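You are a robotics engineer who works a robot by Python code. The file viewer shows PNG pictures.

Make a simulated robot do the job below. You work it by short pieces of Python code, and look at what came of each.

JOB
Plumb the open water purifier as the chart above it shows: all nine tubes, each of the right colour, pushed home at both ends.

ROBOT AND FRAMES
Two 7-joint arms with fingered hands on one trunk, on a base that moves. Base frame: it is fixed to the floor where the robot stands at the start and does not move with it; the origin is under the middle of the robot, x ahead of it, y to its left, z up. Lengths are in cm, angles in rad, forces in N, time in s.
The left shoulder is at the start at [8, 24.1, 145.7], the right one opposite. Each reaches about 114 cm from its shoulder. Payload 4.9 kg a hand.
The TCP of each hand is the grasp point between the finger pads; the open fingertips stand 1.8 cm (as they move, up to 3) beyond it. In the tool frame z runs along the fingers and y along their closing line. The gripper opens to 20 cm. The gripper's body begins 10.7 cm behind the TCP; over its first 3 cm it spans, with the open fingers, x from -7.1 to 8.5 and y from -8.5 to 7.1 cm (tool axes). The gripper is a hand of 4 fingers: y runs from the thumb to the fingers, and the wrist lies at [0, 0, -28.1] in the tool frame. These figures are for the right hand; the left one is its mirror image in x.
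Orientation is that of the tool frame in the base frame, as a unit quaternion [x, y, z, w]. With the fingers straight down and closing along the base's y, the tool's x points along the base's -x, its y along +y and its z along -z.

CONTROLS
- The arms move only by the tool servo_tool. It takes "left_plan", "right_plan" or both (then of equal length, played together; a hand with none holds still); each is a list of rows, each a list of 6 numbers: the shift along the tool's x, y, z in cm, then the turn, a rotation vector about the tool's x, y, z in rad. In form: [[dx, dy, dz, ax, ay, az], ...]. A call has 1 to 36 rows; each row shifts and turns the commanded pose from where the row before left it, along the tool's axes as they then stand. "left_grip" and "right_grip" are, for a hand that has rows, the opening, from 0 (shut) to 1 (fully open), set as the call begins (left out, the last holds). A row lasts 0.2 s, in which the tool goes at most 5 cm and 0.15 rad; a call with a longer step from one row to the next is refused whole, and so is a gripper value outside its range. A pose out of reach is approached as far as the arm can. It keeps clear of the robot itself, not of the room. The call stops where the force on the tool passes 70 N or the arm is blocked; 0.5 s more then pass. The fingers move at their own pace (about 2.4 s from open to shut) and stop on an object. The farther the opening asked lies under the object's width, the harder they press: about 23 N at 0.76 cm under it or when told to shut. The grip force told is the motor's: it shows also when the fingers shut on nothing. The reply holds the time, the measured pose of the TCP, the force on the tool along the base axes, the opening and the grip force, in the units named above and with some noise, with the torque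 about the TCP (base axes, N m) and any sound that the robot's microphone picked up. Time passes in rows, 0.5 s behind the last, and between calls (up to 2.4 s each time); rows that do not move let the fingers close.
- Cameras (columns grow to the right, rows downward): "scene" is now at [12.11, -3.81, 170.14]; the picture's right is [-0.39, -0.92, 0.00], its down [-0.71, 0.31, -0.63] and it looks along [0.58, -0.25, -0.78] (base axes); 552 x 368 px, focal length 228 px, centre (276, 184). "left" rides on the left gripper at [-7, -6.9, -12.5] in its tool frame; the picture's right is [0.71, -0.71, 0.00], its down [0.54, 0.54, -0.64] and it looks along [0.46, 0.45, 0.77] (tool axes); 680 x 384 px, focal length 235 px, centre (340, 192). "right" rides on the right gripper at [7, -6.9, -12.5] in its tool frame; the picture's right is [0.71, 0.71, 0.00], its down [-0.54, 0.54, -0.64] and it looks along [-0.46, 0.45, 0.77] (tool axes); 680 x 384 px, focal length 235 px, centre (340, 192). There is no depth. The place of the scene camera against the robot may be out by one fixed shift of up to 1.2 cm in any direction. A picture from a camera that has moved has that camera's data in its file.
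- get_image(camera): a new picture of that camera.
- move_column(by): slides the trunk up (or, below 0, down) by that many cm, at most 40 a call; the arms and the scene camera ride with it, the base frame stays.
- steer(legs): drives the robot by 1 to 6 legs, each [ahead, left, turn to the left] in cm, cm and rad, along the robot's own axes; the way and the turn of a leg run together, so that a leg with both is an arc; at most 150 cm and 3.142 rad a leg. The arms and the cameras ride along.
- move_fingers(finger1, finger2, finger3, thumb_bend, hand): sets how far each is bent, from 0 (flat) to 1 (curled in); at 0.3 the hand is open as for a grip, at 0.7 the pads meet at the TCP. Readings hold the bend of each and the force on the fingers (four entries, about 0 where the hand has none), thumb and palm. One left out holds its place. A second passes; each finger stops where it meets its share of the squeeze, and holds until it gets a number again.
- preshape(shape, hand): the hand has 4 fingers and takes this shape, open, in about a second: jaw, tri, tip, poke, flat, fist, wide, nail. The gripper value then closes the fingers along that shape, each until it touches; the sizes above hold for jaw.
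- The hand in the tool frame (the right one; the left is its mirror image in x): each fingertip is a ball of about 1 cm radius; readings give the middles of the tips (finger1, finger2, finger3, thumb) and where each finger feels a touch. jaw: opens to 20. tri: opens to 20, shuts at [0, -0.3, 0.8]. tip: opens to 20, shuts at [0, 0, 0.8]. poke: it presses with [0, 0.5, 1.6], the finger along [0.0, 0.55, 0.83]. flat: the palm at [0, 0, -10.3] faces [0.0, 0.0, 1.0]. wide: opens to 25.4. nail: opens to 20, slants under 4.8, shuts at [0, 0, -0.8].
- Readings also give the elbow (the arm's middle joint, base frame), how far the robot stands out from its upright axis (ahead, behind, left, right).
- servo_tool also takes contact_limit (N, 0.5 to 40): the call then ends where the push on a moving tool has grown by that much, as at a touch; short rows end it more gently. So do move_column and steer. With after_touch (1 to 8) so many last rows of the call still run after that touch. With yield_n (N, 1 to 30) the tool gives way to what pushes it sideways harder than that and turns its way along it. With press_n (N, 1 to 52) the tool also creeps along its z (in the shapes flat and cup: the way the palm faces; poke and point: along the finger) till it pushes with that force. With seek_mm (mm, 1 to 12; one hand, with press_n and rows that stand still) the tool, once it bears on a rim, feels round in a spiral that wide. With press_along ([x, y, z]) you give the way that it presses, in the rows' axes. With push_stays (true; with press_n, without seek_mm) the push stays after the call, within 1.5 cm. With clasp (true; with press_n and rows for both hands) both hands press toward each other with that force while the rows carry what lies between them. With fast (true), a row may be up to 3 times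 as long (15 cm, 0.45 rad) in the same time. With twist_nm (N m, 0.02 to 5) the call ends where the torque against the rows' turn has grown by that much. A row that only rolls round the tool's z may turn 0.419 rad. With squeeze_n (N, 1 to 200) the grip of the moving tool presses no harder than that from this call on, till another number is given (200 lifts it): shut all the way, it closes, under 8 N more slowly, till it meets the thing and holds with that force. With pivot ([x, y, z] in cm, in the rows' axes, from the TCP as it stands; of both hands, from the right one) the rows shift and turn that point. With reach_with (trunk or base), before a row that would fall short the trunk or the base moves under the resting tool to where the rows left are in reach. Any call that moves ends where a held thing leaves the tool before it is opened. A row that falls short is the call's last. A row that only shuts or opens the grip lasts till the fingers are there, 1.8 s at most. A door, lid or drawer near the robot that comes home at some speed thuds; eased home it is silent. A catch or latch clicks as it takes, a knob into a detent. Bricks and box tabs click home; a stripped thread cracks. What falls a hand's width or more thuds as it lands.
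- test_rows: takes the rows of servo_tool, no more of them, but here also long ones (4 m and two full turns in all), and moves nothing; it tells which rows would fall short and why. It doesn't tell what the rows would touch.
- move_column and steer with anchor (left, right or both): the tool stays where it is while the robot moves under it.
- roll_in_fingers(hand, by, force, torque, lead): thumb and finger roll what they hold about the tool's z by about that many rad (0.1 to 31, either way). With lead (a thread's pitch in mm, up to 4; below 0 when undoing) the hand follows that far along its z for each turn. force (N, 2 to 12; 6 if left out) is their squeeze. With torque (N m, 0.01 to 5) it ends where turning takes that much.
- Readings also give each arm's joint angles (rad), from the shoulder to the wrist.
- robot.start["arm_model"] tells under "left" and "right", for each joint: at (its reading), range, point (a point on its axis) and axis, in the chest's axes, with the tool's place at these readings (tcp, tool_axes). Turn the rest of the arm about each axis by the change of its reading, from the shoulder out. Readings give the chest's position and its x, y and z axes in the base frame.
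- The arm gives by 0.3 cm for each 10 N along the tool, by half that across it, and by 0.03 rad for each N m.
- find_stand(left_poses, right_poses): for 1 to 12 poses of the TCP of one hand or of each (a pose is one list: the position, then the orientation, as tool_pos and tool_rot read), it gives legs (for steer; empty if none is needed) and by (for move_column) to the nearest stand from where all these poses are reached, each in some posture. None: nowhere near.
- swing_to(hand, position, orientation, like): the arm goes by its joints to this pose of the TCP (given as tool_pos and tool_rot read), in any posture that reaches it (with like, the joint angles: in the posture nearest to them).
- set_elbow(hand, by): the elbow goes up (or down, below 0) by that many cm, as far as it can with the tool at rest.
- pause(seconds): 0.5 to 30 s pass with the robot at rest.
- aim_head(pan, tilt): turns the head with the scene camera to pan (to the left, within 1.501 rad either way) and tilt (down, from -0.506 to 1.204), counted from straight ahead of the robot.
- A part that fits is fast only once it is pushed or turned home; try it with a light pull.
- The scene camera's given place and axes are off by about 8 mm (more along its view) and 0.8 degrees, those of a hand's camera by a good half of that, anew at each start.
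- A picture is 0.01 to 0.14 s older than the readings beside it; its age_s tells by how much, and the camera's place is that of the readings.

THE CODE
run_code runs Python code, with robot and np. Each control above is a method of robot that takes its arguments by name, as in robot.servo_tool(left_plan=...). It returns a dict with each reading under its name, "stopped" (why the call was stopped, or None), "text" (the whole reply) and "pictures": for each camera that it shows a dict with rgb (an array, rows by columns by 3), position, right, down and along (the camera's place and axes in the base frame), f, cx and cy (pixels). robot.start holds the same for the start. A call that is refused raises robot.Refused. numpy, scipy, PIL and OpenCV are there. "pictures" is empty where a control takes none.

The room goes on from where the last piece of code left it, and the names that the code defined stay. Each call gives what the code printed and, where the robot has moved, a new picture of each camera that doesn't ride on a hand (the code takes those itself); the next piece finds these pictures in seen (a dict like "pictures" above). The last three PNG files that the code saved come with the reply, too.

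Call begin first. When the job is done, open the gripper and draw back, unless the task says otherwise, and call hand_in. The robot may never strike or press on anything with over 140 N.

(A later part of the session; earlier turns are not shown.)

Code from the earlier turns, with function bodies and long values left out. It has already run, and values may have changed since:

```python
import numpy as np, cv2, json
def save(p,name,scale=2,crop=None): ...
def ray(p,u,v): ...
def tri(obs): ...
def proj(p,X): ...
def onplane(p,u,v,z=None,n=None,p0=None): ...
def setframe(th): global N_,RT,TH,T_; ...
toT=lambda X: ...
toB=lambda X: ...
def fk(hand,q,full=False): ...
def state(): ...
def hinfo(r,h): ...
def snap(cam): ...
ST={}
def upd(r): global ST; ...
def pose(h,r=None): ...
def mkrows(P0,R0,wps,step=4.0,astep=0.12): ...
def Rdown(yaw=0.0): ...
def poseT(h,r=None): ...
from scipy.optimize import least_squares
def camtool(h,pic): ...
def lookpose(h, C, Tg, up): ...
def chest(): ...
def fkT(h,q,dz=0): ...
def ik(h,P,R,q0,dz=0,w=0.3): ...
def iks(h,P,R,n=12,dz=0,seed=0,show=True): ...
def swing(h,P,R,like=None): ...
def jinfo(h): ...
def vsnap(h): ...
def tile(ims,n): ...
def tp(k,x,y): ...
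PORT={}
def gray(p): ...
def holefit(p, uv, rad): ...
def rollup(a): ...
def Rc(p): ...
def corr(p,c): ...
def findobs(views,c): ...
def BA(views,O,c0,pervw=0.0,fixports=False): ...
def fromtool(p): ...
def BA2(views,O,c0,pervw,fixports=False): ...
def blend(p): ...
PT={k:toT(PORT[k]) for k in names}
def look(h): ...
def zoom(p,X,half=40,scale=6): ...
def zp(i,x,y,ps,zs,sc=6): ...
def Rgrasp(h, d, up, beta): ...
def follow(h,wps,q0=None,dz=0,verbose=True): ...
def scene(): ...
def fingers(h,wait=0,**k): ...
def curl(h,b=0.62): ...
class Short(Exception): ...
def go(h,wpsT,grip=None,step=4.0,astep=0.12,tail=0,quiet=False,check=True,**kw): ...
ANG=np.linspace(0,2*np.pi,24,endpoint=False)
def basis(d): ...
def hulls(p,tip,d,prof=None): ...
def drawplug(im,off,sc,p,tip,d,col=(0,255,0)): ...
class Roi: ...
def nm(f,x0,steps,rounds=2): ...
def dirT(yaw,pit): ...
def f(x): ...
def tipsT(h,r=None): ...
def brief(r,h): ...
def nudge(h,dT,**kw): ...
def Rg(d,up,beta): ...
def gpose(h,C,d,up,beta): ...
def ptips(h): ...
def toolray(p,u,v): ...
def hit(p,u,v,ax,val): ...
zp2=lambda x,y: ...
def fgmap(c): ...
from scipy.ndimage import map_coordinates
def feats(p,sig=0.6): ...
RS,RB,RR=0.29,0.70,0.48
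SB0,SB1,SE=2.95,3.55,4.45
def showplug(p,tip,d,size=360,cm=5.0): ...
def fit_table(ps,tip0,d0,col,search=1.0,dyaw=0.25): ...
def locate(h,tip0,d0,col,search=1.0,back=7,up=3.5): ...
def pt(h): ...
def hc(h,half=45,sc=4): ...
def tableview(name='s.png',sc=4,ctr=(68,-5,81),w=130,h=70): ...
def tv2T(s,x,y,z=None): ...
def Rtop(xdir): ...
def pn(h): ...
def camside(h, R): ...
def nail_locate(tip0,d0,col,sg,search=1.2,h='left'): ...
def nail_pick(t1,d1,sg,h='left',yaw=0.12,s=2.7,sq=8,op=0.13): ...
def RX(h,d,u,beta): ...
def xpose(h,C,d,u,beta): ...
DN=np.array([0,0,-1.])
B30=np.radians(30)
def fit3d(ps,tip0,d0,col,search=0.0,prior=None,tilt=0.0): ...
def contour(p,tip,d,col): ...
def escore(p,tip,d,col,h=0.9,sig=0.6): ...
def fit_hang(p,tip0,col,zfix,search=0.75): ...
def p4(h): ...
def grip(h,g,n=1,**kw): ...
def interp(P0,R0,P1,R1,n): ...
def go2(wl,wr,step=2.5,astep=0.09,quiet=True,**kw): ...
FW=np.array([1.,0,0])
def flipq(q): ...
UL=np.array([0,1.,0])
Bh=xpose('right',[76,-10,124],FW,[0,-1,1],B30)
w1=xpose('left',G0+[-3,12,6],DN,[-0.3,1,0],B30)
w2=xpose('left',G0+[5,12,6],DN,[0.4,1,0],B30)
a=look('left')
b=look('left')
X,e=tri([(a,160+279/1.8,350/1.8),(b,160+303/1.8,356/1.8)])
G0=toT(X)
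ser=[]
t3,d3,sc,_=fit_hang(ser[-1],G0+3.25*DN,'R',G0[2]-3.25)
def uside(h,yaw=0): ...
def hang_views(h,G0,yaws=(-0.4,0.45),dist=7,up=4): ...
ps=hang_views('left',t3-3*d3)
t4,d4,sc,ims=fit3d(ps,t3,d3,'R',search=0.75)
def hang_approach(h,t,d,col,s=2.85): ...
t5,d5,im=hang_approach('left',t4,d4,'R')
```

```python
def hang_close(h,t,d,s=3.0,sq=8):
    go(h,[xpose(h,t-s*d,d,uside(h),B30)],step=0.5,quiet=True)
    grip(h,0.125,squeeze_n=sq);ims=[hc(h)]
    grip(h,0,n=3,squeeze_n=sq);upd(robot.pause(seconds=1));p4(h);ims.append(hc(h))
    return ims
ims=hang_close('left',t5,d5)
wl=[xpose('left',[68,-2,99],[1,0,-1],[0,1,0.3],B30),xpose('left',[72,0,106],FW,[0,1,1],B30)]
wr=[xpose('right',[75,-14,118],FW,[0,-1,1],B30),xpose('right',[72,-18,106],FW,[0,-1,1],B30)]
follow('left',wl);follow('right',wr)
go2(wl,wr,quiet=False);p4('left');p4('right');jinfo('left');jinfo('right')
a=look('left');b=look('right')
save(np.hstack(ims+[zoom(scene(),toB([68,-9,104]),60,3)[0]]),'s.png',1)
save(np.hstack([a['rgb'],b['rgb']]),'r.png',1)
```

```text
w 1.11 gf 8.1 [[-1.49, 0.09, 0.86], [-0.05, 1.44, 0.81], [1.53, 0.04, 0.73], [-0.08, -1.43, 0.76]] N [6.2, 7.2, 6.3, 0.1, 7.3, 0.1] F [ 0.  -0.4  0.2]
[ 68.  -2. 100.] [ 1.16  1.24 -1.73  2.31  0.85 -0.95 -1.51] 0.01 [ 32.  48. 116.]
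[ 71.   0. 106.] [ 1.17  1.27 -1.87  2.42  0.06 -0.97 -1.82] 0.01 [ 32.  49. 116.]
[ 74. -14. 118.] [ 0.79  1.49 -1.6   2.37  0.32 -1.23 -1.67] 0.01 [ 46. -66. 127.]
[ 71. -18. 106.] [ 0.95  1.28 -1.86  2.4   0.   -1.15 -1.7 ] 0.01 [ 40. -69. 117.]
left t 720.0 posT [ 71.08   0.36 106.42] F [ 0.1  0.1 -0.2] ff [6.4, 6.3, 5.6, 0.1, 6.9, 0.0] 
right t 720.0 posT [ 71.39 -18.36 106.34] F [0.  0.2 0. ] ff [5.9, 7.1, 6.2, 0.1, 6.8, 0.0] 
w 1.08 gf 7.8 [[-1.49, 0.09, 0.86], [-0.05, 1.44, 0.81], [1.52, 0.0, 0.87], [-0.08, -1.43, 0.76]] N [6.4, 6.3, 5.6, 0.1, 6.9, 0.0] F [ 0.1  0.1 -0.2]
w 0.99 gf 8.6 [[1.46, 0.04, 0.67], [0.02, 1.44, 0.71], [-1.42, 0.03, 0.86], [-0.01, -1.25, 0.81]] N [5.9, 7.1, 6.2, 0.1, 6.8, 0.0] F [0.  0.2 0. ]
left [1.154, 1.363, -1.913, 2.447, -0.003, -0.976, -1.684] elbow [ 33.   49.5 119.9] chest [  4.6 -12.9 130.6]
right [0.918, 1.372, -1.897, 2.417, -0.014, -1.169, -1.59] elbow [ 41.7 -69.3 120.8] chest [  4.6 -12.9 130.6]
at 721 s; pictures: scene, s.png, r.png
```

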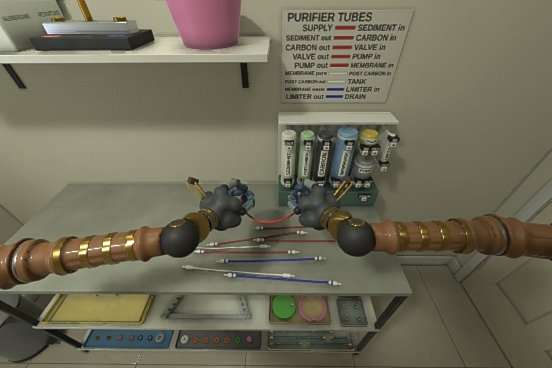

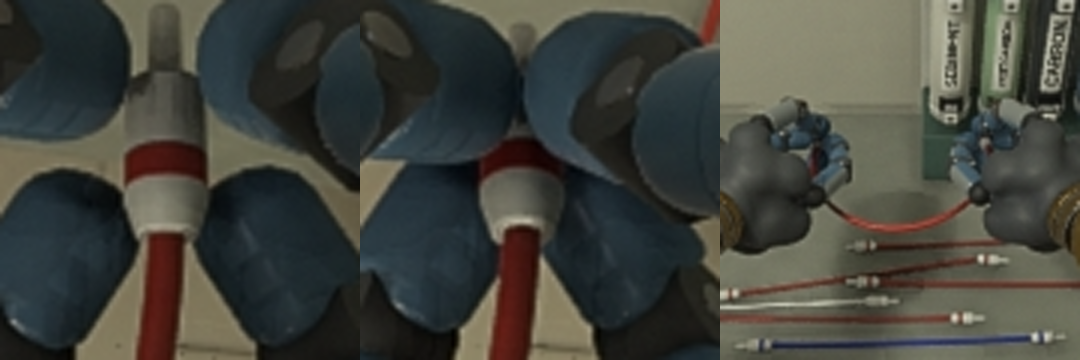

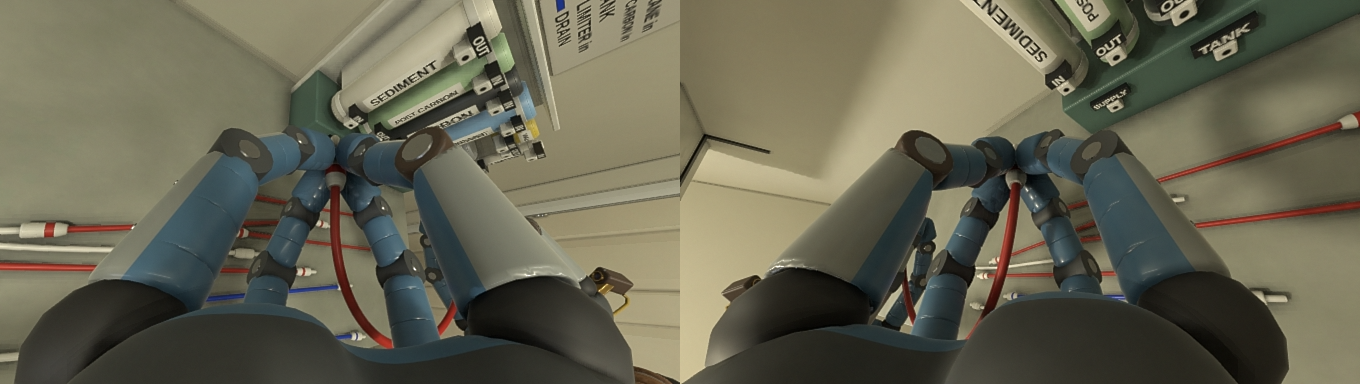

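```python
UP=np.array([0,0,1.])
def inspect_pose(h,tc=-9,z=106):
    sg=1 if h=='right' else -1   # h = hand whose plug is looked at
    o='left' if h=='right' else 'right'
    W={h:xpose(h,[74,tc-4*sg,z],[0.7,0.7*sg,0],UP,B30),o:xpose(o,[69,tc+7*sg,z],FW,[0,sg,0.15],B30)}
    return W
def inhand(h,views,col,s0=2.9,be0=25):
    # views: list of (picture, pose of hand h at that time); fit in the tool frame
    ctr=np.array(ST[h+'_fingertips']).mean(0)
    ps=[]
    for p,(P,R) in views:
        q=dict(p);q['position']=toB(R.T@(p['position']-P))
        for k in('right','down','along'): q[k]=toB(R.T@p[k])
        ps.append(q)
    R0=RX(h,FW,UP,np.radians(be0));d0=R0.T@FW
    def pr(t,dd):
        v=ctr-t;return 3*np.sum((v-(v@dd)*dd)**2)
    t,dd,sc,ims=fit3d(ps,ctr+s0*d0,d0,col,prior=pr,tilt=0.12)
    v=ctr-t;print(h,'tip',t.round(2),'dir',dd.round(3),'beta',np.degrees(np.arccos(dd[2])).round(1),'s',round(-(v@dd),2),'off',np.linalg.norm(v-(v@dd)*dd).round(2),'score',round(sc,2))
    return t,dd,ims
INS={}
ims=[]
for h in('right','left'):
    o='left' if h=='right' else 'right'
    W=inspect_pose(h);go2([W['left']],[W['right']]);upd(robot.pause(seconds=1))
    own=look(h);oth=look(o);INS[h]=[(own,own['tool']),(oth,pose(h))]
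    inhand(h,INS[h][:1],'R');t,dd,im=inhand(h,INS[h],'R');ims+=im
save(np.hstack(ims),'r.png',1);jinfo('left');jinfo('right')
```

```text
right tip [ 0.65 -1.07  3.76] dir [ 0.201 -0.344  0.917] beta 23.4 s 3.27 off 0.02 score 0.13
right tip [ 1.18 -1.48  3.19] dir [ 0.386 -0.499  0.776] beta 39.1 s 3.11 off 0.03 score 0.09
left tip [-0.78 -0.5   3.59] dir [-0.237 -0.189  0.953] beta 17.7 s 2.93 off 0.05 score 0.29
left tip [-0.78 -0.5   3.58] dir [-0.235 -0.186  0.954] beta 17.4 s 2.92 off 0.05 score 0.18
left [0.901, 1.963, -2.108, 2.234, -0.206, -0.377, -1.897] elbow [ 40.7  42.1 145.7] chest [  4.6 -12.9 130.6]
right [1.292, 0.796, -1.991, 2.393, -0.307, -0.723, -1.506] elbow [ 24.3 -65.3  98.1] chest [  4.6 -12.9 130.6]
at 732 s; pictures: scene, r.png
```

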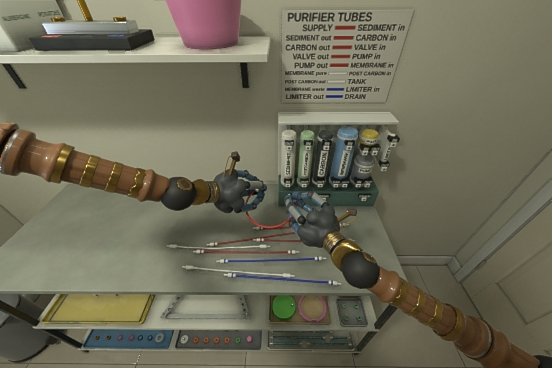

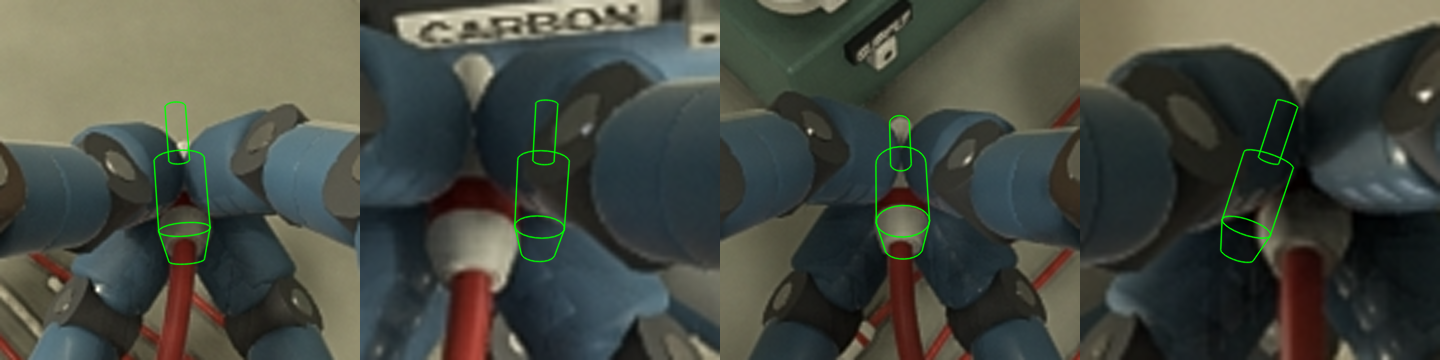

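```python
def inspect_pose(h,tc=-9,z=106):
    sg=1 if h=='right' else -1
    o='left' if h=='right' else 'right'
    return {h:xpose(h,[78,tc-3*sg,z],[0.6,0.8*sg,0],UP,B30),o:xpose(o,[69,tc+3*sg,z],[1,0.15*sg,0],[0,sg,0.1],B30)}
ims=[]
for h in('left','right'):
    o='left' if h=='right' else 'right'
    W=inspect_pose(h)
    if h=='right': go2([xpose('left',[72,0,106],FW,[0,1,1],B30)],[xpose('right',[72,-18,106],FW,[0,-1,1],B30)])
    go2([W['left']],[W['right']]);upd(robot.pause(seconds=1))
    own=look(h);oth=look(o);INS[h]=[(own,own['tool']),(oth,pose(h))]
    X=toB(tipsT(h).mean(0));ims+=[zoom(own,X,36,6)[0],zoom(oth,X,36,6)[0]];p4(h)
save(np.hstack(ims),'r.png',1);jinfo('left');jinfo('right')
```

```text
w 1.0 gf 8.1 [[-1.49, 0.09, 0.86], [-0.08, 1.43, 0.82], [1.39, -0.15, 0.7], [-0.08, -1.43, 0.76]] N [6.4, 7.2, 6.7, 0.1, 6.7, 0.1] F [ 0.3 -0.3 -0.1]
w 0.99 gf 7.9 [[1.46, 0.04, 0.67], [0.02, 1.44, 0.71], [-1.42, 0.03, 0.86], [-0.01, -1.25, 0.81]] N [6.0, 7.1, 6.2, 0.0, 6.8, 0.0] F [-0.6 -0.7 -0.3]
left [1.281, 0.859, -2.058, 2.417, -0.527, -0.881, -1.246] elbow [ 25.   41.4 100. ] chest [  4.5 -13.  130.7]
right [0.782, 1.808, -1.99, 2.054, 0.251, -0.257, -2.433] elbow [ 45.9 -65.2 139.8] chest [  4.5 -13.  130.7]
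at 744 s; pictures: scene, r.png
```

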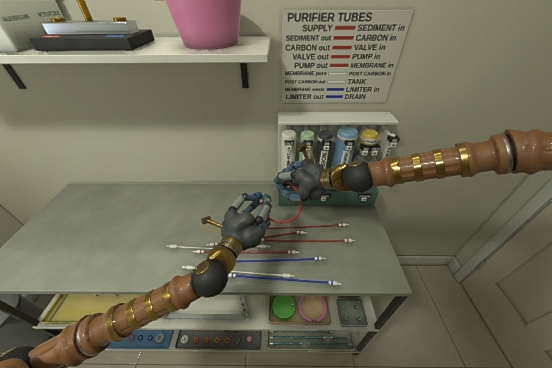

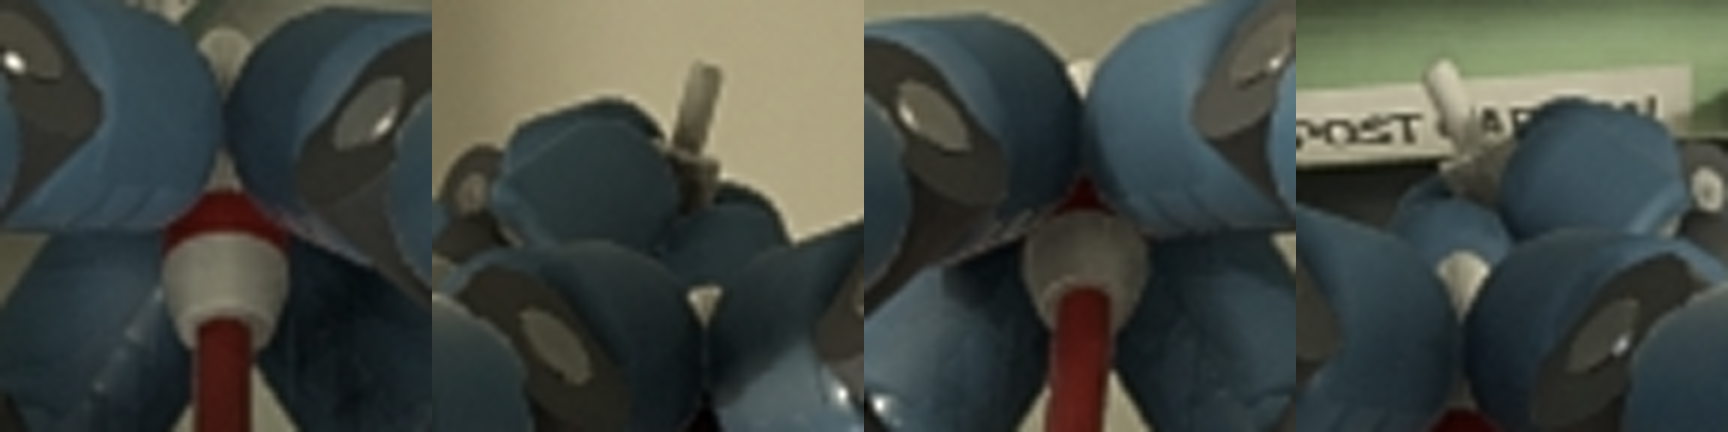

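```python
def toolcam(p,PR):
    P,R=PR;q=dict(p);q['position']=R.T@(p['position']-P)
    for k in('right','down','along'): q[k]=R.T@p[k]
    return q
def zuv(p,X,x,y,half=36,sc=6):
    u,v=np.round(proj(p,X)).astype(int);return u-half+(x+0.5)/sc-0.5,v-half+(y+0.5)/sc-0.5
pick={'left':dict(tip=[(222,45),(276,68)],rear=(223,325),base=(258,148)),'right':dict(tip=[(216,75),(144,70)],rear=(219,305),base=(169,135))}
HOLD={};ims=[]
for h in('left','right'):
    (own,PR0),(oth,PR1)=INS[h];ctr=own['tips'].mean(0);X=PR1[0]+PR1[1]@ctr
    qo,qs=toolcam(own,PR0),toolcam(oth,PR1);k=pick[h]
    uv=[zuv(own,X,*k['tip'][0]),zuv(oth,X,*k['tip'][1]),zuv(own,X,*k['rear']),zuv(oth,X,*k['base'])]
    def un(x):
        dd=np.array([x[3],x[4],1]);return x[:3],dd/np.linalg.norm(dd)
    def f(x,w):
        t,dd=un(x);v=ctr-t
        return np.r_[proj(qo,t)-uv[0],proj(qo,t-SE*dd)-uv[2],w*(proj(qs,t)-uv[1]),w*(proj(qs,t-1.6*dd)-uv[3]),8*(v-(v@dd)*dd)]
    for w in(0,1):
        s_=least_squares(f,[0,0,3.7,0,0],args=(w,));t,dd=un(s_.x)
        print(h,w,'tip',t.round(2),'d',dd.round(3),'beta',np.degrees(np.arccos(dd[2])).round(1),'s',((t-ctr)@dd).round(2),s_.fun.round(1))
    HOLD[h]=(t,dd)
    for q in(qo,qs):
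        im,off=zoom(q,ctr,36,5);ims.append(drawplug(im,np.array(off),5,q,t,dd))
save(np.hstack(ims),'r.png',1)
```

```text
left 0 tip [-0.53 -0.52  3.66] d [-0.174 -0.156  0.972] beta 13.5 s 2.95 [-0.1  0.  -0.2  0.   0.  -0.  -0.  -0.  -0.3  0.3 -0. ]
left 1 tip [-0.49 -0.48  3.65] d [-0.166 -0.15   0.975] beta 12.9 s 2.93 [-0.   0.8 -0.1  0.4  0.6 -1.5 -1.6 -0.1 -0.5  0.2 -0.1]
right 0 tip [ 0.1  -0.19  3.76] d [ 0.037 -0.077  0.996] beta 4.9 s 3.01 [ 0.1 -0.   0.1 -0.  -0.  -0.   0.   0.   0.2  0.2  0. ]
right 1 tip [ 0.14 -0.22  3.76] d [ 0.047 -0.086  0.995] beta 5.6 s 3.01 [ 0.1 -0.5  0.1  0.1 -1.8 -1.4  1.5  1.8  0.1  0.2  0. ]
at 744 s; pictures: r.png
```

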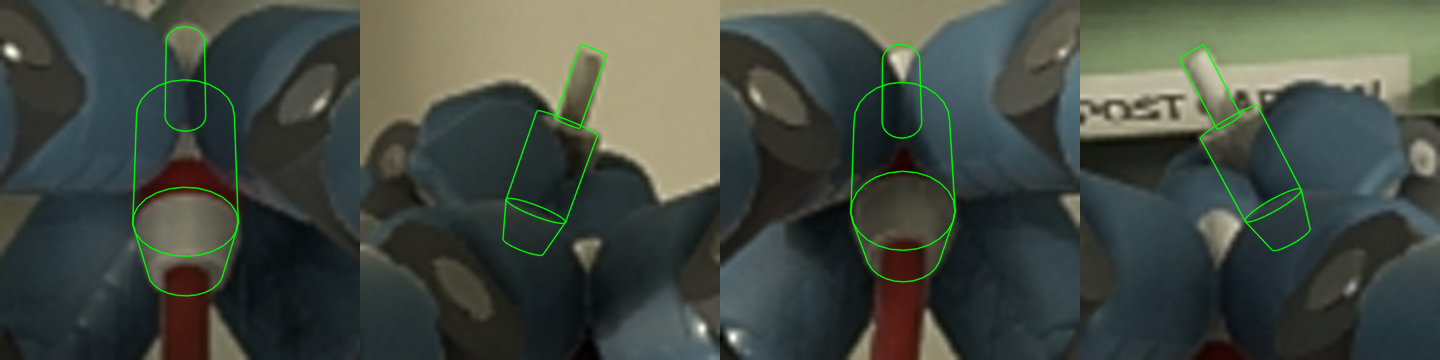

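```python
def ipose(h,tip,u,d=FW,hold=None):
    t,dt=hold or HOLD[h]
    c=np.array([1 if h=='right' else -1,-1,0])/2**.5
    w=c-dt*(c@dt);w/=np.linalg.norm(w)
    d=np.array(d,float);d/=np.linalg.norm(d);u=np.array(u,float);u-=d*(u@d);u/=np.linalg.norm(u)
    R=np.stack([d,u,np.cross(d,u)],1)@np.stack([dt,w,np.cross(dt,w)],1).T
    return np.array(tip,float)-R@t,R
def tipnow(h):
    P,R=poseT(h);return P+R@HOLD[h][0],R@HOLD[h][1]
def portview(p,port,half=45,sc=5,h=None):
    X=PORT[port];im,off=zoom(p,X-toB(FW)*1.5,half,sc);off=np.array(off)
    ring=X+0.37*(np.outer(np.cos(ANG),T_)+np.outer(np.sin(ANG),UP))
    cv2.polylines(im,[np.round(((proj(p,ring)-off+0.5)*sc-0.5)*16).astype(np.int32)],True,(255,0,0),1,cv2.LINE_AA,4)
    if h:
        P,R=p['tool'];drawplug(im,off,sc,p,P+R@HOLD[h][0],R@HOLD[h][1])
    return im
go2([xpose('left',[72,0,106],FW,[0,1,1],B30)],[xpose('right',[72,-18,106],FW,[0,-1,1],B30)])
wl=[ipose('left',[80,-14,96],[0,0.3,1]),ipose('left',PT['SUPPLY']-[3,0,-1],[0,0,1])]
wr=[ipose('right',[78,-33,100],[0,-1,1]),ipose('right',[79,-37,97],[0,-1,1])]
follow('left',wl);follow('right',wr)
```

```text
[ 76. -14.  96.] [ 0.57  1.08 -1.97  2.03 -0.4  -1.5  -1.97] 0.0 [ 46.  29. 108.]
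[ 83. -18.  87.] [ 0.37  0.98 -1.9   1.65 -0.44 -1.39 -2.16] 0.0 [ 47.  21. 105.]
[ 74. -33. 100.] [ 1.32  0.92 -2.08  2.25 -0.65 -1.04 -1.72] 0.01 [ 24. -69. 102.]
[ 75. -37.  97.] [ 1.37  0.98 -2.12  2.18 -0.71 -0.95 -1.59] 0.0 [ 22. -71. 104.]
at 747 s; pictures: scene
```

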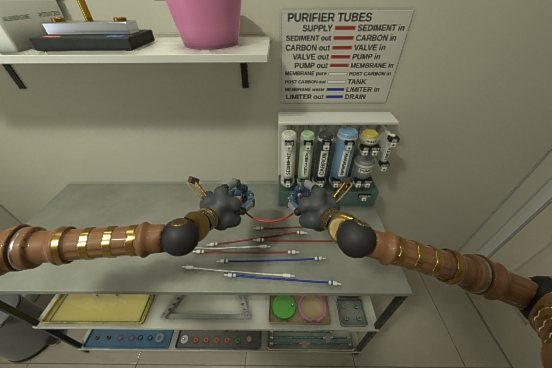

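```python
wr=[ipose('right',[79,-32,99],[0,-1,1]),ipose('right',[82,-36,94],[0,-1,1])]
go2(wl,wr,step=1.8,quiet=False);jinfo('left');jinfo('right');p4('left');p4('right')
a=look('left');print(tipnow('left'))
save(np.hstack([portview(a,'SUPPLY',50,5,'left'),zoom(scene(),toB([75,-26,92]),62,4.04)[0][:500]]),'l.png',1)
```

```text
left t 752.2 posT [ 82.71 -18.41  86.92] F [ 0.3 -0.7 -1. ] ff [7.0, 7.3, 7.4, 0.0, 7.0, 0.0] 
right t 752.2 posT [ 78.31 -36.03  94.15] F [ 1.  -0.2 -0.1] ff [6.1, 7.3, 6.2, 0.0, 6.8, 0.0] 
left [0.26, 1.208, -2.094, 1.663, -0.246, -1.499, -1.906] elbow [ 52.4  18.5 112.9] chest [  4.6 -13.2 130.8]
right [1.372, 0.841, -2.07, 2.073, -0.747, -0.853, -1.646] elbow [ 22.1 -67.7  99.7] chest [  4.6 -13.2 130.8]
w 1.01 gf 8.2 [[-1.49, 0.09, 0.86], [0.1, 1.52, 0.74], [1.39, -0.15, 0.7], [-0.08, -1.43, 0.76]] N [7.0, 7.3, 7.4, 0.0, 7.0, 0.0] F [ 0.3 -0.7 -1. ]
w 0.99 gf 8.3 [[1.35, 0.06, 0.72], [0.02, 1.44, 0.71], [-1.42, 0.03, 0.86], [-0.01, -1.25, 0.81]] N [6.1, 7.3, 6.2, 0.0, 6.8, 0.0] F [ 1.  -0.2 -0.1]
(array([ 86.421, -18.439,  86.771]), array([1.   , 0.005, 0.   ]))
at 753 s; pictures: scene, l.png
```

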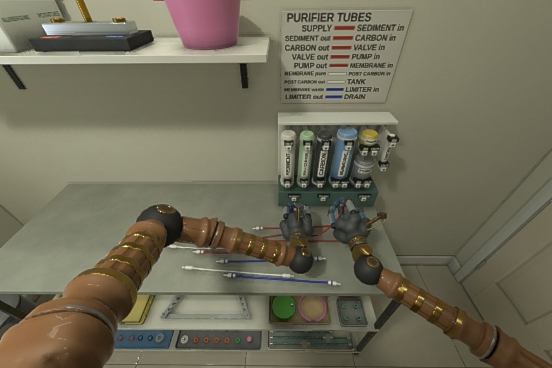

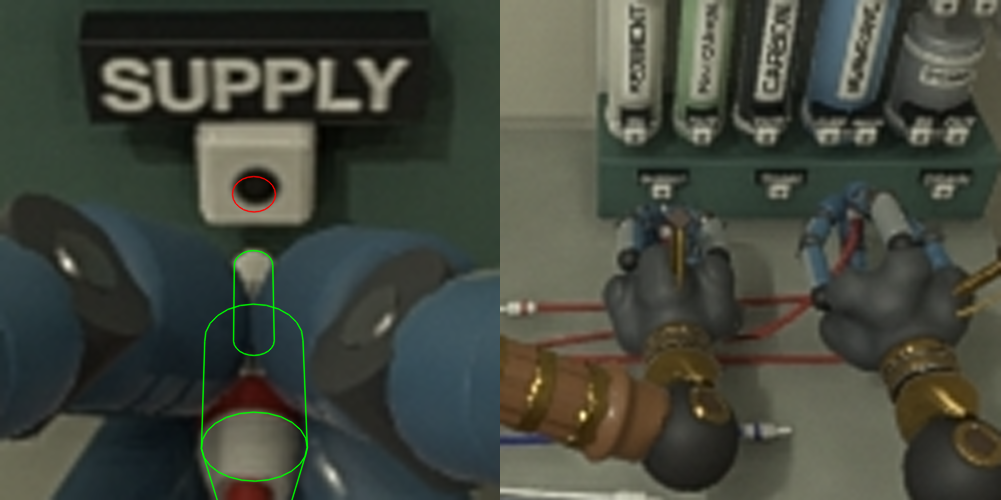

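```python
NP=89.37
def seehole(p,port):
    X=PORT[port];z=(X-p['position'])@p['along'];uv=proj(p,X)
    # rectify the port face and find the dark hole
    g=np.arange(-1.3,1.301,0.04);TT,ZZ=np.meshgrid(g,g)
    W=X+TT[...,None]*T_+ZZ[...,None]*UP;q=proj(p,W.reshape(-1,3))
    im=map_coordinates(gray(p),q[:,::-1].T,order=1).reshape(TT.shape)
    best=None;r=np.hypot(TT,ZZ)
    k=((r>0.5)&(r<0.8))/((r>0.5)&(r<0.8)).sum()-(r<0.33)/(r<0.33).sum()
    resp=cv2.filter2D(im,-1,k[12:-12,12:-12],borderType=cv2.BORDER_REPLICATE);resp[r>0.7]=-1e9
    i,j=np.unravel_index(resp.argmax(),resp.shape);c=np.array([TT[i,j],ZZ[i,j]])
    for it in range(3):
        d=np.hypot(TT-c[0],ZZ-c[1]);hi=np.median(im[(d>0.55)&(d<0.8)]);lo=np.percentile(im[d<0.3],30)
        w=np.clip((hi-0.2*(hi-lo)-im)/(0.5*(hi-lo)),0,1)*(d<0.52);c=np.array([(w*TT).sum(),(w*ZZ).sum()])/w.sum()
    return PT[port]+[0,c[0],c[1]],round(hi-lo),round(float(np.sqrt(w.sum()*0.0016/np.pi)),2)
def gotip(h,tip,u,d=FW,**kw):
    return go(h,ipose(h,tip,u,d),quiet=True,**kw)
H,c_,r_=seehole(a,'SUPPLY');print(H-PT['SUPPLY'],c_,r_)
gotip('left',H-[1.3,0,0],UP,step=0.6)
a=look('left');H2,c_,r_=seehole(a,'SUPPLY');print(H2-PT['SUPPLY'],c_,r_,'tip-hole',tipnow('left')[0]-H2,toT(ST['left_wrist_force']))
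save(portview(a,'SUPPLY',40,6,'left'),'l.png',1)
```

```text
[ 0.    -0.053  0.16 ] 115 0.39
[ 0.    -0.067  0.07 ] 91 0.39 tip-hole [-1.27   0.018  0.156] [ 0.32  -0.433  0.   ]
at 758 s; pictures: scene, l.png
```

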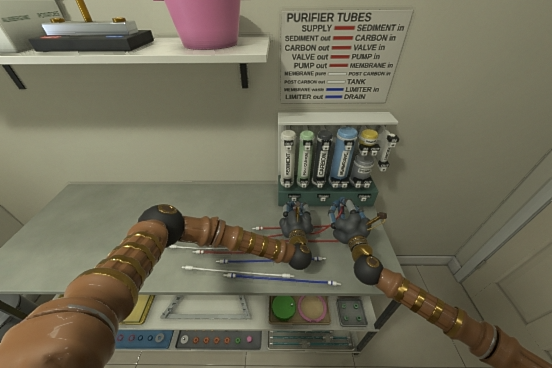

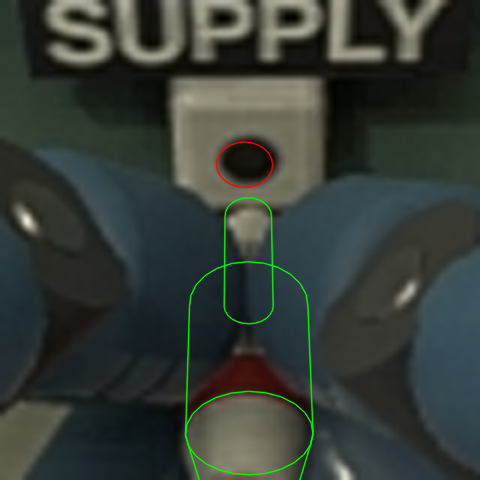

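```python
def snd(r):
    return [ln for ln in r['text'].split('\n') if not (ln.startswith(('t:','left_','right_','trunk travel','robot x','stands out','chest ','head pan')) or 'allow a turn' in ln)]
def log(h,r=None,port=None):
    r=r or ST;t,d=tipnow(h);print('depth',round(t[0]-NP,2),'lat',(t-PT[port])[1:].round(2) if port else '','F',toT(r[h+'_wrist_force']).round(1),'N',r[h+'_finger forces'],'tipsz',np.array(r[h+'_fingertips'])[:,2].round(2),[s[:70] for s in snd(r)])
def push(h,dist,lim,step=0.08,lat=(0,0),port=None,**kw):
    P,R=pose(h);n=int(np.ceil(abs(dist)/step));v=R.T@toB([dist,*lat])/n
    r=upd(robot.servo_tool(**{h+'_plan':[[*map(float,v),0,0,0]]*n},contact_limit=lim,**kw));log(h,r,port);return r
nudge('left',[0.8,0,-0.05],step=0.4);log('left',port='SUPPLY');ims=[hc('left',40,4.5)]
r=push('left',1.5,4,port='SUPPLY');ims.append(hc('left',40,4.5))
save(np.hstack(ims),'l.png',1)
```

```text
depth -0.54 lat [-0.1   0.16] F [ 0.3  0.2 -0.7] N [6.9, 7.1, 7.5, 0.0, 6.9, 0.0] tipsz [0.86 0.78 0.7  0.76] []
depth 0.73 lat [-0.11  0.04] F [ 1.4  0.9 -0.4] N [7.2, 7.3, 7.6, 0.0, 7.0, 0.2] tipsz [0.77 0.85 0.7  0.76] ['stopped in row 19 (left hand): the force on the tool changed by as muc']
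at 766 s; pictures: scene, l.png
```

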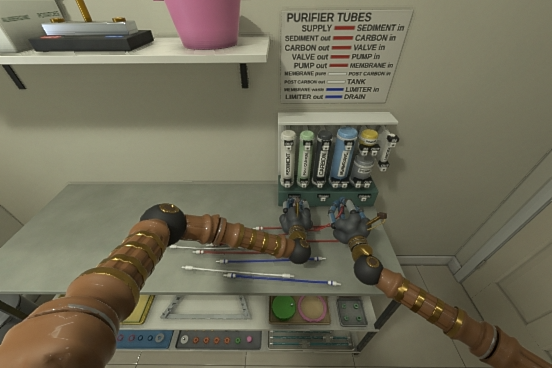

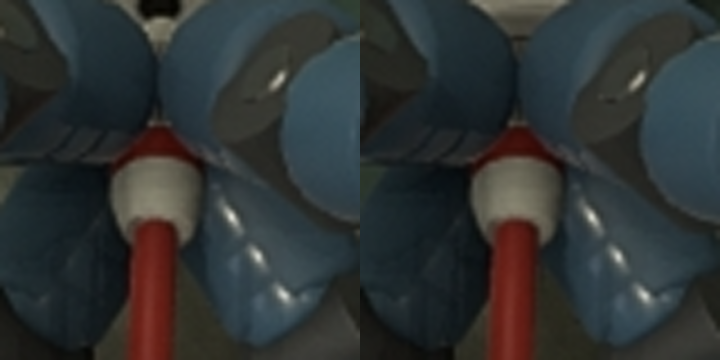

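```python
grip('left',0,n=2,squeeze_n=15);log('left',port='SUPPLY');ims=[]
for i in range(6):
    r=push('left',0.22,14,step=0.055,port='SUPPLY');ims.append(zoom(snap('left'),(338,160),45,3)[0])
    if r['stopped'] or toT(r['left_wrist_force'])[0]<-13: break
save(np.hstack(ims),'l.png',1)
```

```text
depth 0.73 lat [-0.14  0.05] F [ 2.2 -0.1  1.6] N [13.6, 12.1, 13.5, 0.0, 12.0, 0.1] tipsz [0.82 0.86 0.7  0.74] []
depth 0.74 lat [-0.13  0.06] F [-3.   0.5  0.7] N [14.1, 12.7, 14.2, 0.1, 12.4, 0.0] tipsz [0.82 0.86 0.7  0.74] []
depth 1.02 lat [-0.07  0.08] F [-3.2 -0.3  0. ] N [14.1, 12.6, 14.3, 0.1, 12.7, 0.1] tipsz [0.82 0.86 0.7  0.74] []
depth 1.12 lat [-0.06  0.08] F [-5.   0.5  1.4] N [14.7, 13.3, 14.7, 0.0, 13.0, 0.0] tipsz [0.87 0.78 0.7  0.74] []
depth 1.18 lat [-0.16  0.08] F [-8.1 -0.   1.8] N [15.3, 13.7, 14.8, 0.0, 13.4, 0.1] tipsz [0.87 0.69 0.7  0.74] []
depth 1.29 lat [-0.1   0.07] F [-11.    1.4   1.3] N [15.8, 14.1, 15.0, 0.1, 13.3, 0.1] tipsz [0.87 0.69 0.7  0.74] []
depth 1.69 lat [0.04 0.02] F [-8.9  0.7  1.2] N [15.5, 14.0, 15.1, 0.0, 13.9, 0.0] tipsz [0.87 0.69 0.7  0.74] ['heard: snap']
at 779 s; pictures: scene, l.png
```

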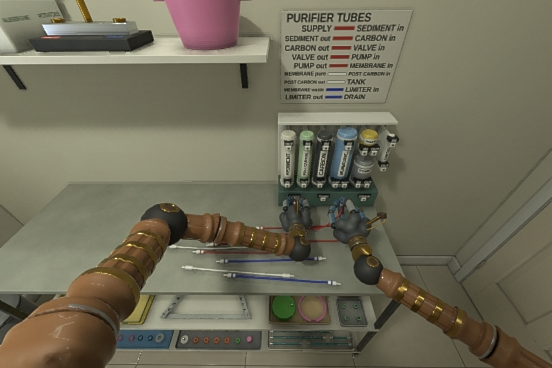

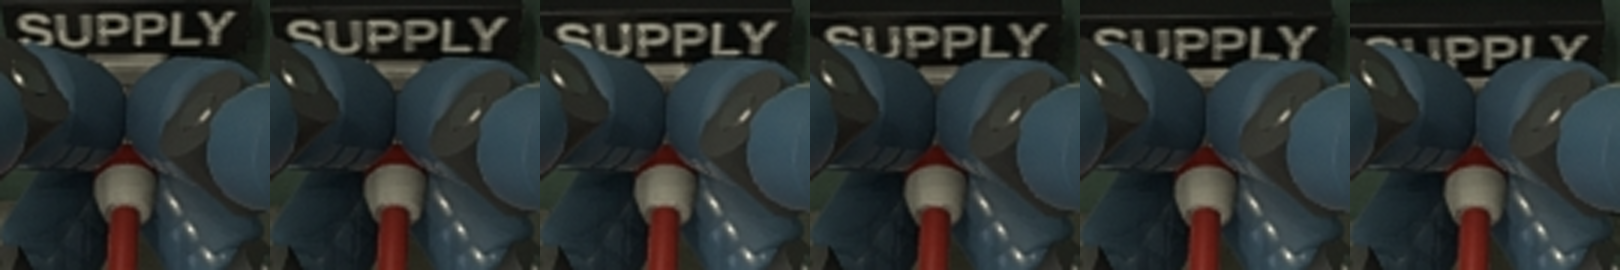

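```python
r=push('left',0.2,8,step=0.05,port='SUPPLY')
for i in range(4):
    r=push('left',-0.22,30,step=0.055,port='SUPPLY')
    if toT(r['left_wrist_force'])[0]>5:break
F_=toT(ST['left_wrist_force'])[0];nudge('left',[F_*0.035,0,0]);log('left',port='SUPPLY')
grip('left',0.17);p4('left')
ims=[zoom(snap('left'),(338,160),50,4)[0]]
nudge('left',[-3,0,0.8],step=0.6);a=look('left');ims.append(zoom(a,PORT['SUPPLY'],50,4)[0])
t_,d_,sc,im=fit3d([a],PT['SUPPLY']+[1.6,0,0],FW,'R',prior=lambda t,dd:5*np.sum((t-PT['SUPPLY'])[1:]**2)+20*(1-dd[0]));print(t_-PT['SUPPLY'],sc)
save(np.hstack(ims+[cv2.resize(im[0],(400,400))]),'l.png',1)
```

```text
depth 1.74 lat [-0.05  0.  ] F [-11.8   1.5   0.6] N [18.5, 14.3, 15.5, 0.0, 13.4, 0.0] tipsz [0.87 0.69 0.7  0.74] []
depth 1.73 lat [-0.04  0.01] F [-8.7  0.1  0.8] N [17.3, 13.9, 15.1, 0.0, 13.4, 0.0] tipsz [0.87 0.69 0.7  0.74] []
depth 1.71 lat [-0.03  0.01] F [-2.8 -0.1  0.9] N [14.9, 13.5, 15.0, 0.0, 13.2, 0.1] tipsz [0.87 0.69 0.7  0.74] []
depth 1.7 lat [-0.    0.02] F [ 1.8 -0.7  0.1] N [13.8, 13.0, 14.6, 0.0, 13.2, 0.0] tipsz [0.87 0.69 0.7  0.74] []
depth 1.66 lat [-0.14  0.06] F [ 5.7 -0.8  0. ] N [13.3, 12.7, 14.2, 0.0, 13.1, 0.0] tipsz [0.8  0.69 0.7  0.74] []
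depth 1.67 lat [-0.14  0.06] F [ 3.2 -1.   0.8] N [13.6, 12.9, 14.1, 0.0, 13.1, 0.1] tipsz [0.8  0.69 0.7  0.74] []
w 3.51 gf 0.1 [[-2.66, 0.06, 0.76], [-0.04, 2.72, 0.83], [3.06, -0.03, 0.76], [-0.04, -2.7, 0.78]] N [0.0, 0.0, 0.0, 0.0, 0.0, 0.0] F [ 1.3 -0.3  0.2]
[ 1.497 -0.024 -0.001] 0.4028816655434384
at 791 s; pictures: scene, l.png
```

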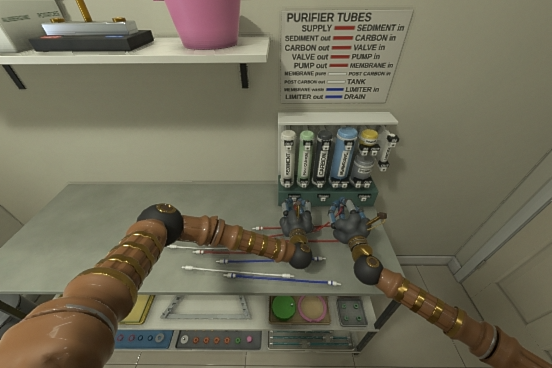

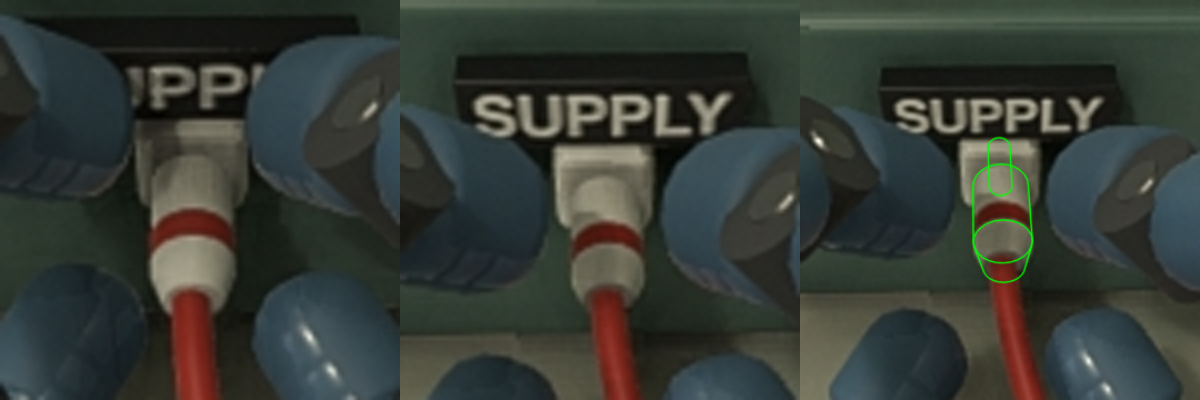

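```python
def inhand2(p,col,verbose=True):
    h=p['hand'];q=toolcam(p,p['tool']);ctr=p['tips'].mean(0)
    c=cv2.GaussianBlur(p['rgb'].astype(np.float32),(0,0),0.6);mx=c.max(2)+10
    Y=(c[...,0]-c[...,2])/mx;Lg=np.log(c[...,1]+15);ft=feats(p)
    if col=='B': Y=np.where(ft['B']>0.3,0.2,Y)
    Y=np.clip(Y,-0.2,0.1)/0.3
    cd=np.array([1 if h=='right' else -1,-1,0])/2**.5;ce=np.cross([0,0,1.],cd)
    S=lambda im,uv:map_coordinates(im,uv[:,::-1].T,order=1,mode='nearest')
    def un(x):
        dd=np.array([0,0,1.])+x[1]*cd+x[2]*ce;dd/=np.linalg.norm(dd);return ctr+x[0]*dd+x[3]*ce,dd
    def f(x,hh=0.9):
        t,d=un(x);O=q['position'];n=np.cross(d,t-O);n/=np.linalg.norm(n);v=np.cross(d,n);v*=np.sign(v@(O-t))
        def ed(X,N,im,sc):
            uv=proj(q,X);g=proj(q,X+0.05*N)-uv;g/=np.linalg.norm(g,axis=1,keepdims=True)
            return np.tanh((S(im,uv-hh*g)-S(im,uv+hh*g))/sc).mean()
        ring=lambda ph:np.outer(np.cos(ph),v)+np.outer(np.sin(ph),n)
        ph=np.linspace(-0.9,0.9,7);tot=0
        tot+=1.5*abs(ed(t+RS*0.85*ring(ph),d+0.5*ring(ph),Lg,0.2))
        s=np.linspace(3.65,4.35,6);r=np.linspace(0.69,0.5,6)
        for sg in(1,-1):
            X=t-np.outer(s,d)+np.outer(r,sg*n);tot+=0.5*ed(X,sg*n,Y,0.4)+0.3*abs(ed(X,sg*n,Lg,0.3))
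            p2=sg*np.linspace(1.6,2.3,5);X=t-SE*d+RR*ring(p2);tot+=0.4*ed(X,ring(p2),Y,0.4)+0.3*abs(ed(X,ring(p2),Lg,0.3))
        if col!='W':
            tot+=ed(t-SB1*d+RB*ring(ph),-d,ft[col],0.3)
            tot+=ed(t-SE*d+0.31*ring(ph*1.4),ring(ph*1.4),ft[col],0.3)
        return -tot+3*x[3]**2+3*x[2]**2+0.3*(x[0]-3)**2
    cand=sorted(([s,b,0,0] for s in np.arange(2.4,3.6,0.1) for b in np.arange(-0.08,0.5,0.04)),key=lambda x:f(x,1.3))[:4]
    x,v=min((nm(f,c_,[.06,.03,.02,.04]) for c_ in cand),key=lambda r:r[1]);t,dd=un(x)
    if verbose: print(h,'hold s',x[0].round(2),'beta',np.degrees(np.arctan(x[1:3])).round(1),'off',x[3].round(2),'tip',t.round(2),'score',round(-v,2))
    im,off=zoom(q,ctr+[0,0,0.6],32,5.625);return t,dd,drawplug(im,np.array(off),5.625,q,t,dd)
ims=[]
for h in('left','right'): ims.append(inhand2(INS[h][0][0],'R')[2])
P,R=poseT('left')
go('left',[(P+[-4,0,5],R),(P+[-10,8,14],R),(P+[-12,30,18],R)],step=2.5,quiet=True)
go('right',[ipose('right',[81,-26,96],[0,-0.6,1]),ipose('right',PT['SED_IN']-[4,0,0],[0,-0.3,1])],step=1.5,quiet=True);jinfo('right')
a=look('right');t,dd,im=inhand2(a,'R');HOLD['right']=(t,dd);ims.append(im)
ims.append(portview(a,'SED_IN',45,4,'right'))
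save(np.hstack(ims),'r.png',1)
```

```text
left hold s 2.85 beta [16.7 -0.8] off 0.09 tip [-0.61 -0.63  3.52] score 5.39
right hold s 2.65 beta [-1.2 -1.8] off -0.04 tip [-0.11  0.02  3.41] score 4.76
right [0.716, 0.766, -1.819, 1.883, -0.71, -1.26, -2.159] elbow [ 37.4 -53.7  97.8] chest [  4.6 -12.8 130.7]
right hold s 2.94 beta [ 4.7 -1.4] off -0.05 tip [ 0.1  -0.18  3.64] score 4.37
at 801 s; pictures: scene, r.png
```

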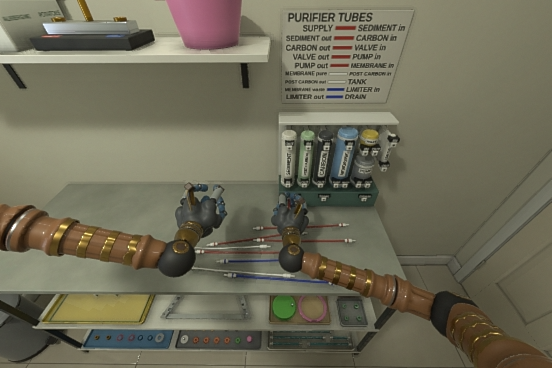

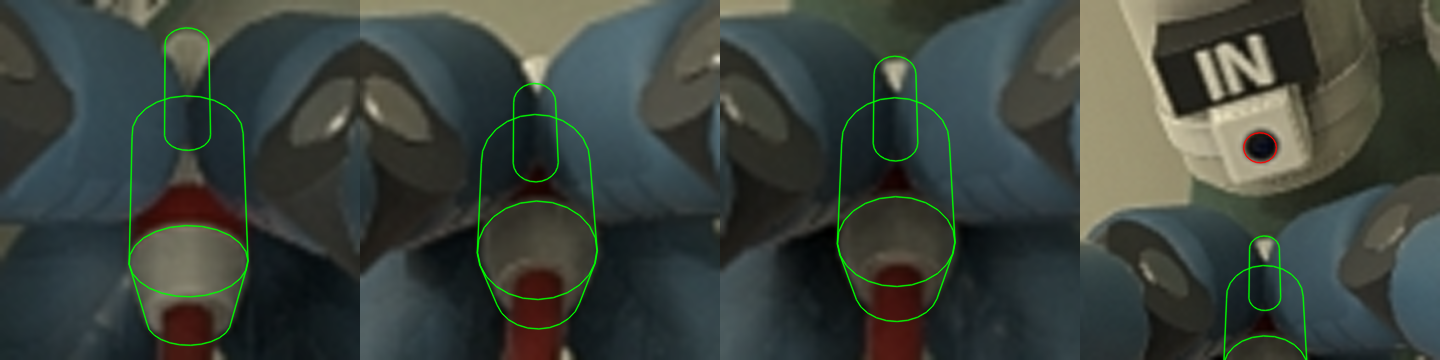

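```python
DONE={'SUPPLY':'R'}
def align(h,port,u,d=FW):
    gotip(h,PT[port]-[2.5,0,0],u,d,step=1.0)
    a=look(h);H,c_,r_=seehole(a,port)
    if not(c_>35 and 0.28<r_<0.48 and np.linalg.norm(H-PT[port])<0.5): print('hole doubtful',H-PT[port],c_,r_);H=PT[port]
    gotip(h,H-[1.5,0,0],u,d,step=0.6)
    a=look(h);H2,c_,r_=seehole(a,port)
    if not(c_>35 and 0.28<r_<0.48 and np.linalg.norm(H2-PT[port])<0.5): print('hole doubtful',H2-PT[port],c_,r_);H2=H
    e=H2-tipnow(h)[0];print(port,'hole off',(H2-PT[port]).round(2),c_,r_,'hole-tip',e.round(2),'F',toT(ST[h+'_wrist_force']).round(1))
    return e,portview(a,port,36,5,h)
def enter(h,port,e):
    nudge(h,[e[0]-0.5,e[1],e[2]],step=0.4)
    r=push(h,1.35,4,port=port)
    return tipnow(h)[0][0]-NP
def home(h,port,col):
    grip(h,0,n=2,squeeze_n=15);snapd=False
    for i in range(9):
        r=push(h,0.25,16,step=0.0625,port=port)
        if 'snap' in r['text']: snapd=True;break
        if toT(r[h+'_wrist_force'])[0]<-21: break
    if not snapd: print('NO SNAP');return False
    r=push(h,0.15,8,step=0.05,port=port);d0=tipnow(h)[0][0]
    F_=toT(r[h+'_wrist_force'])[0]
    r=push(h,-(abs(min(F_,0))+3)*0.048,30,step=0.08,port=port)
    for i in range(3):
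        if toT(r[h+'_wrist_force'])[0]>4: break
        r=push(h,-0.15,30,step=0.075,port=port)
    F_=toT(r[h+'_wrist_force'])[0];ok=F_>3 and d0-tipnow(h)[0][0]<0.3
    nudge(h,[F_*0.05,0,0]);print('PULL',F_.round(1),'ok',ok)
    if ok: DONE[port]=col
    return ok
def release(h,port,u,col,op=0.17):
    grip(h,op,squeeze_n=8);u=np.array(u,float)/np.linalg.norm(u)
    nudge(h,-3*FW+0.8*u,step=0.6);a=look(h)
    t_,d_,sc,im=fit3d([a],PT[port]+[1.55,0,0],FW,col,prior=lambda t,dd:5*np.sum((t-PT[port])[1:]**2)+20*(1-dd[0]));print('seen depth',(t_-PT[port]).round(2),round(sc,2))
    return zoom(a,PORT[port]-toB(FW),45,4)[0]
U=[0,-0.3,1]
e,im=align('right','SED_IN',U);ims=[im]
dep=enter('right','SED_IN',e);ims.append(zoom(snap('right'),(338,160),45,4)[0])
if dep>0.45 and home('right','SED_IN','R'): ims.append(release('right','SED_IN',U,'R'))
save(np.hstack(ims),'r.png',1)
```

```text
SED_IN hole off [ 0.   -0.02 -0.05] 122 0.39 hole-tip [ 1.48 -0.07  0.06] F [ 0.3  0.2 -0.3]
depth 0.44 lat [0.08 0.16] F [-0.5  1.4 -0.4] N [8.0, 6.8, 8.8, 0.0, 7.1, 0.1] tipsz [0.66 0.79 0.79 0.72] ['stopped in row 14 (right hand): the force on the tool changed by as mu']
at 808 s; pictures: scene, r.png
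```

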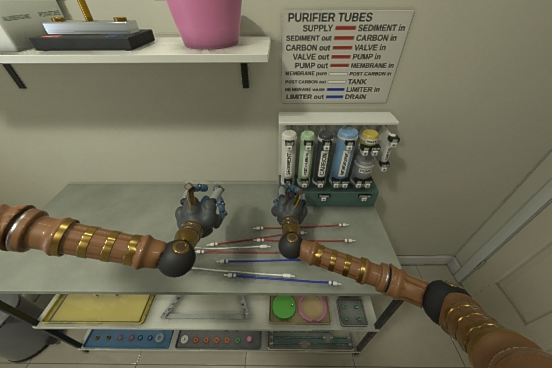

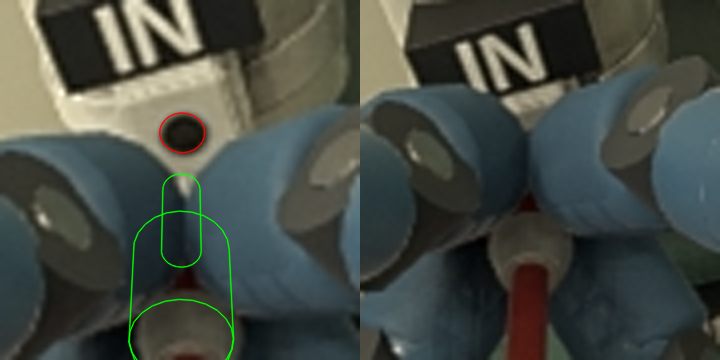

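```python
r=push('right',0.4,6,lat=(0.03,-0.08),port='SED_IN')
ims=[]
if tipnow('right')[0][0]-NP>0.6 and home('right','SED_IN','R'): ims.append(release('right','SED_IN',U,'R'))
else: ims.append(hc('right'))
save(np.hstack(ims),'r.png',1)
```

```text
depth 0.83 lat [-0.   -0.08] F [-2.8 -0.2  0.8] N [8.9, 6.0, 8.6, 0.0, 6.7, 0.1] tipsz [0.66 0.79 0.79 0.72] []
depth 0.86 lat [-0.03  0.09] F [-4.5  0.3  2.1] N [15.2, 13.1, 15.3, 0.0, 14.2, 0.1] tipsz [0.72 0.79 0.73 0.69] []
depth 1.07 lat [0.04 0.07] F [-6.6  0.6  1.8] N [16.0, 13.7, 15.6, 0.0, 15.1, 0.0] tipsz [0.72 0.79 0.73 0.69] []
depth 1.15 lat [0.07 0.05] F [-11.5  -1.4   3. ] N [16.9, 14.0, 15.7, 0.1, 15.9, 0.0] tipsz [0.72 0.79 0.73 0.69] []
depth 1.49 lat [-0.03 -0.03] F [-8.6  0.4  2.5] N [16.7, 13.7, 15.5, 0.0, 15.7, 0.0] tipsz [0.72 0.79 0.73 0.69] ['heard: snap']
depth 1.56 lat [0.02 0.05] F [-9.3 -1.2  3.4] N [16.8, 13.3, 15.7, 0.0, 15.7, 0.0] tipsz [0.72 0.79 0.73 0.69] []
depth 1.48 lat [0.03 0.02] F [1.9 1.6 2. ] N [14.4, 11.7, 15.0, 0.1, 14.2, 0.0] tipsz [0.66 0.8  0.73 0.78] []
depth 1.45 lat [0.01 0.03] F [4.3 2.  3.4] N [13.5, 11.2, 14.4, 0.1, 14.0, 0.0] tipsz [0.66 0.8  0.73 0.78] []
PULL 4.3 ok True
seen depth [ 1.6  -0.02 -0.  ] 0.38
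at 824 s; pictures: scene, r.png
```

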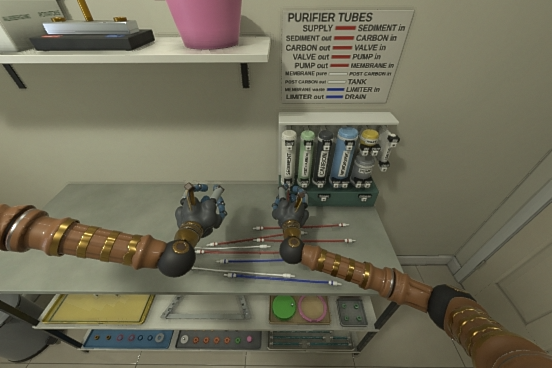

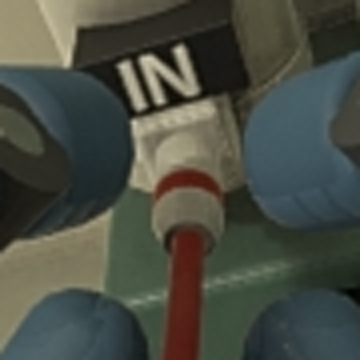

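```python
P,R=poseT('right')
go('right',[(P+[-3,-1,5],R),(P+[-7,-6,12],R),(P+[-10,-36,16],R)],step=2.5,quiet=True);jinfo('right')
robot.aim_head(pan=0.0,tilt=0.8)
TV=tableview(ctr=(70,-10,84),w=120,h=80)
```

```text
right [1.611, 1.218, -1.909, 2.356, -0.347, -0.81, -2.178] elbow [ 14.5 -78.6 114. ] chest [  4.4 -13.  130.7]
at 830 s; pictures: scene, s.png
```

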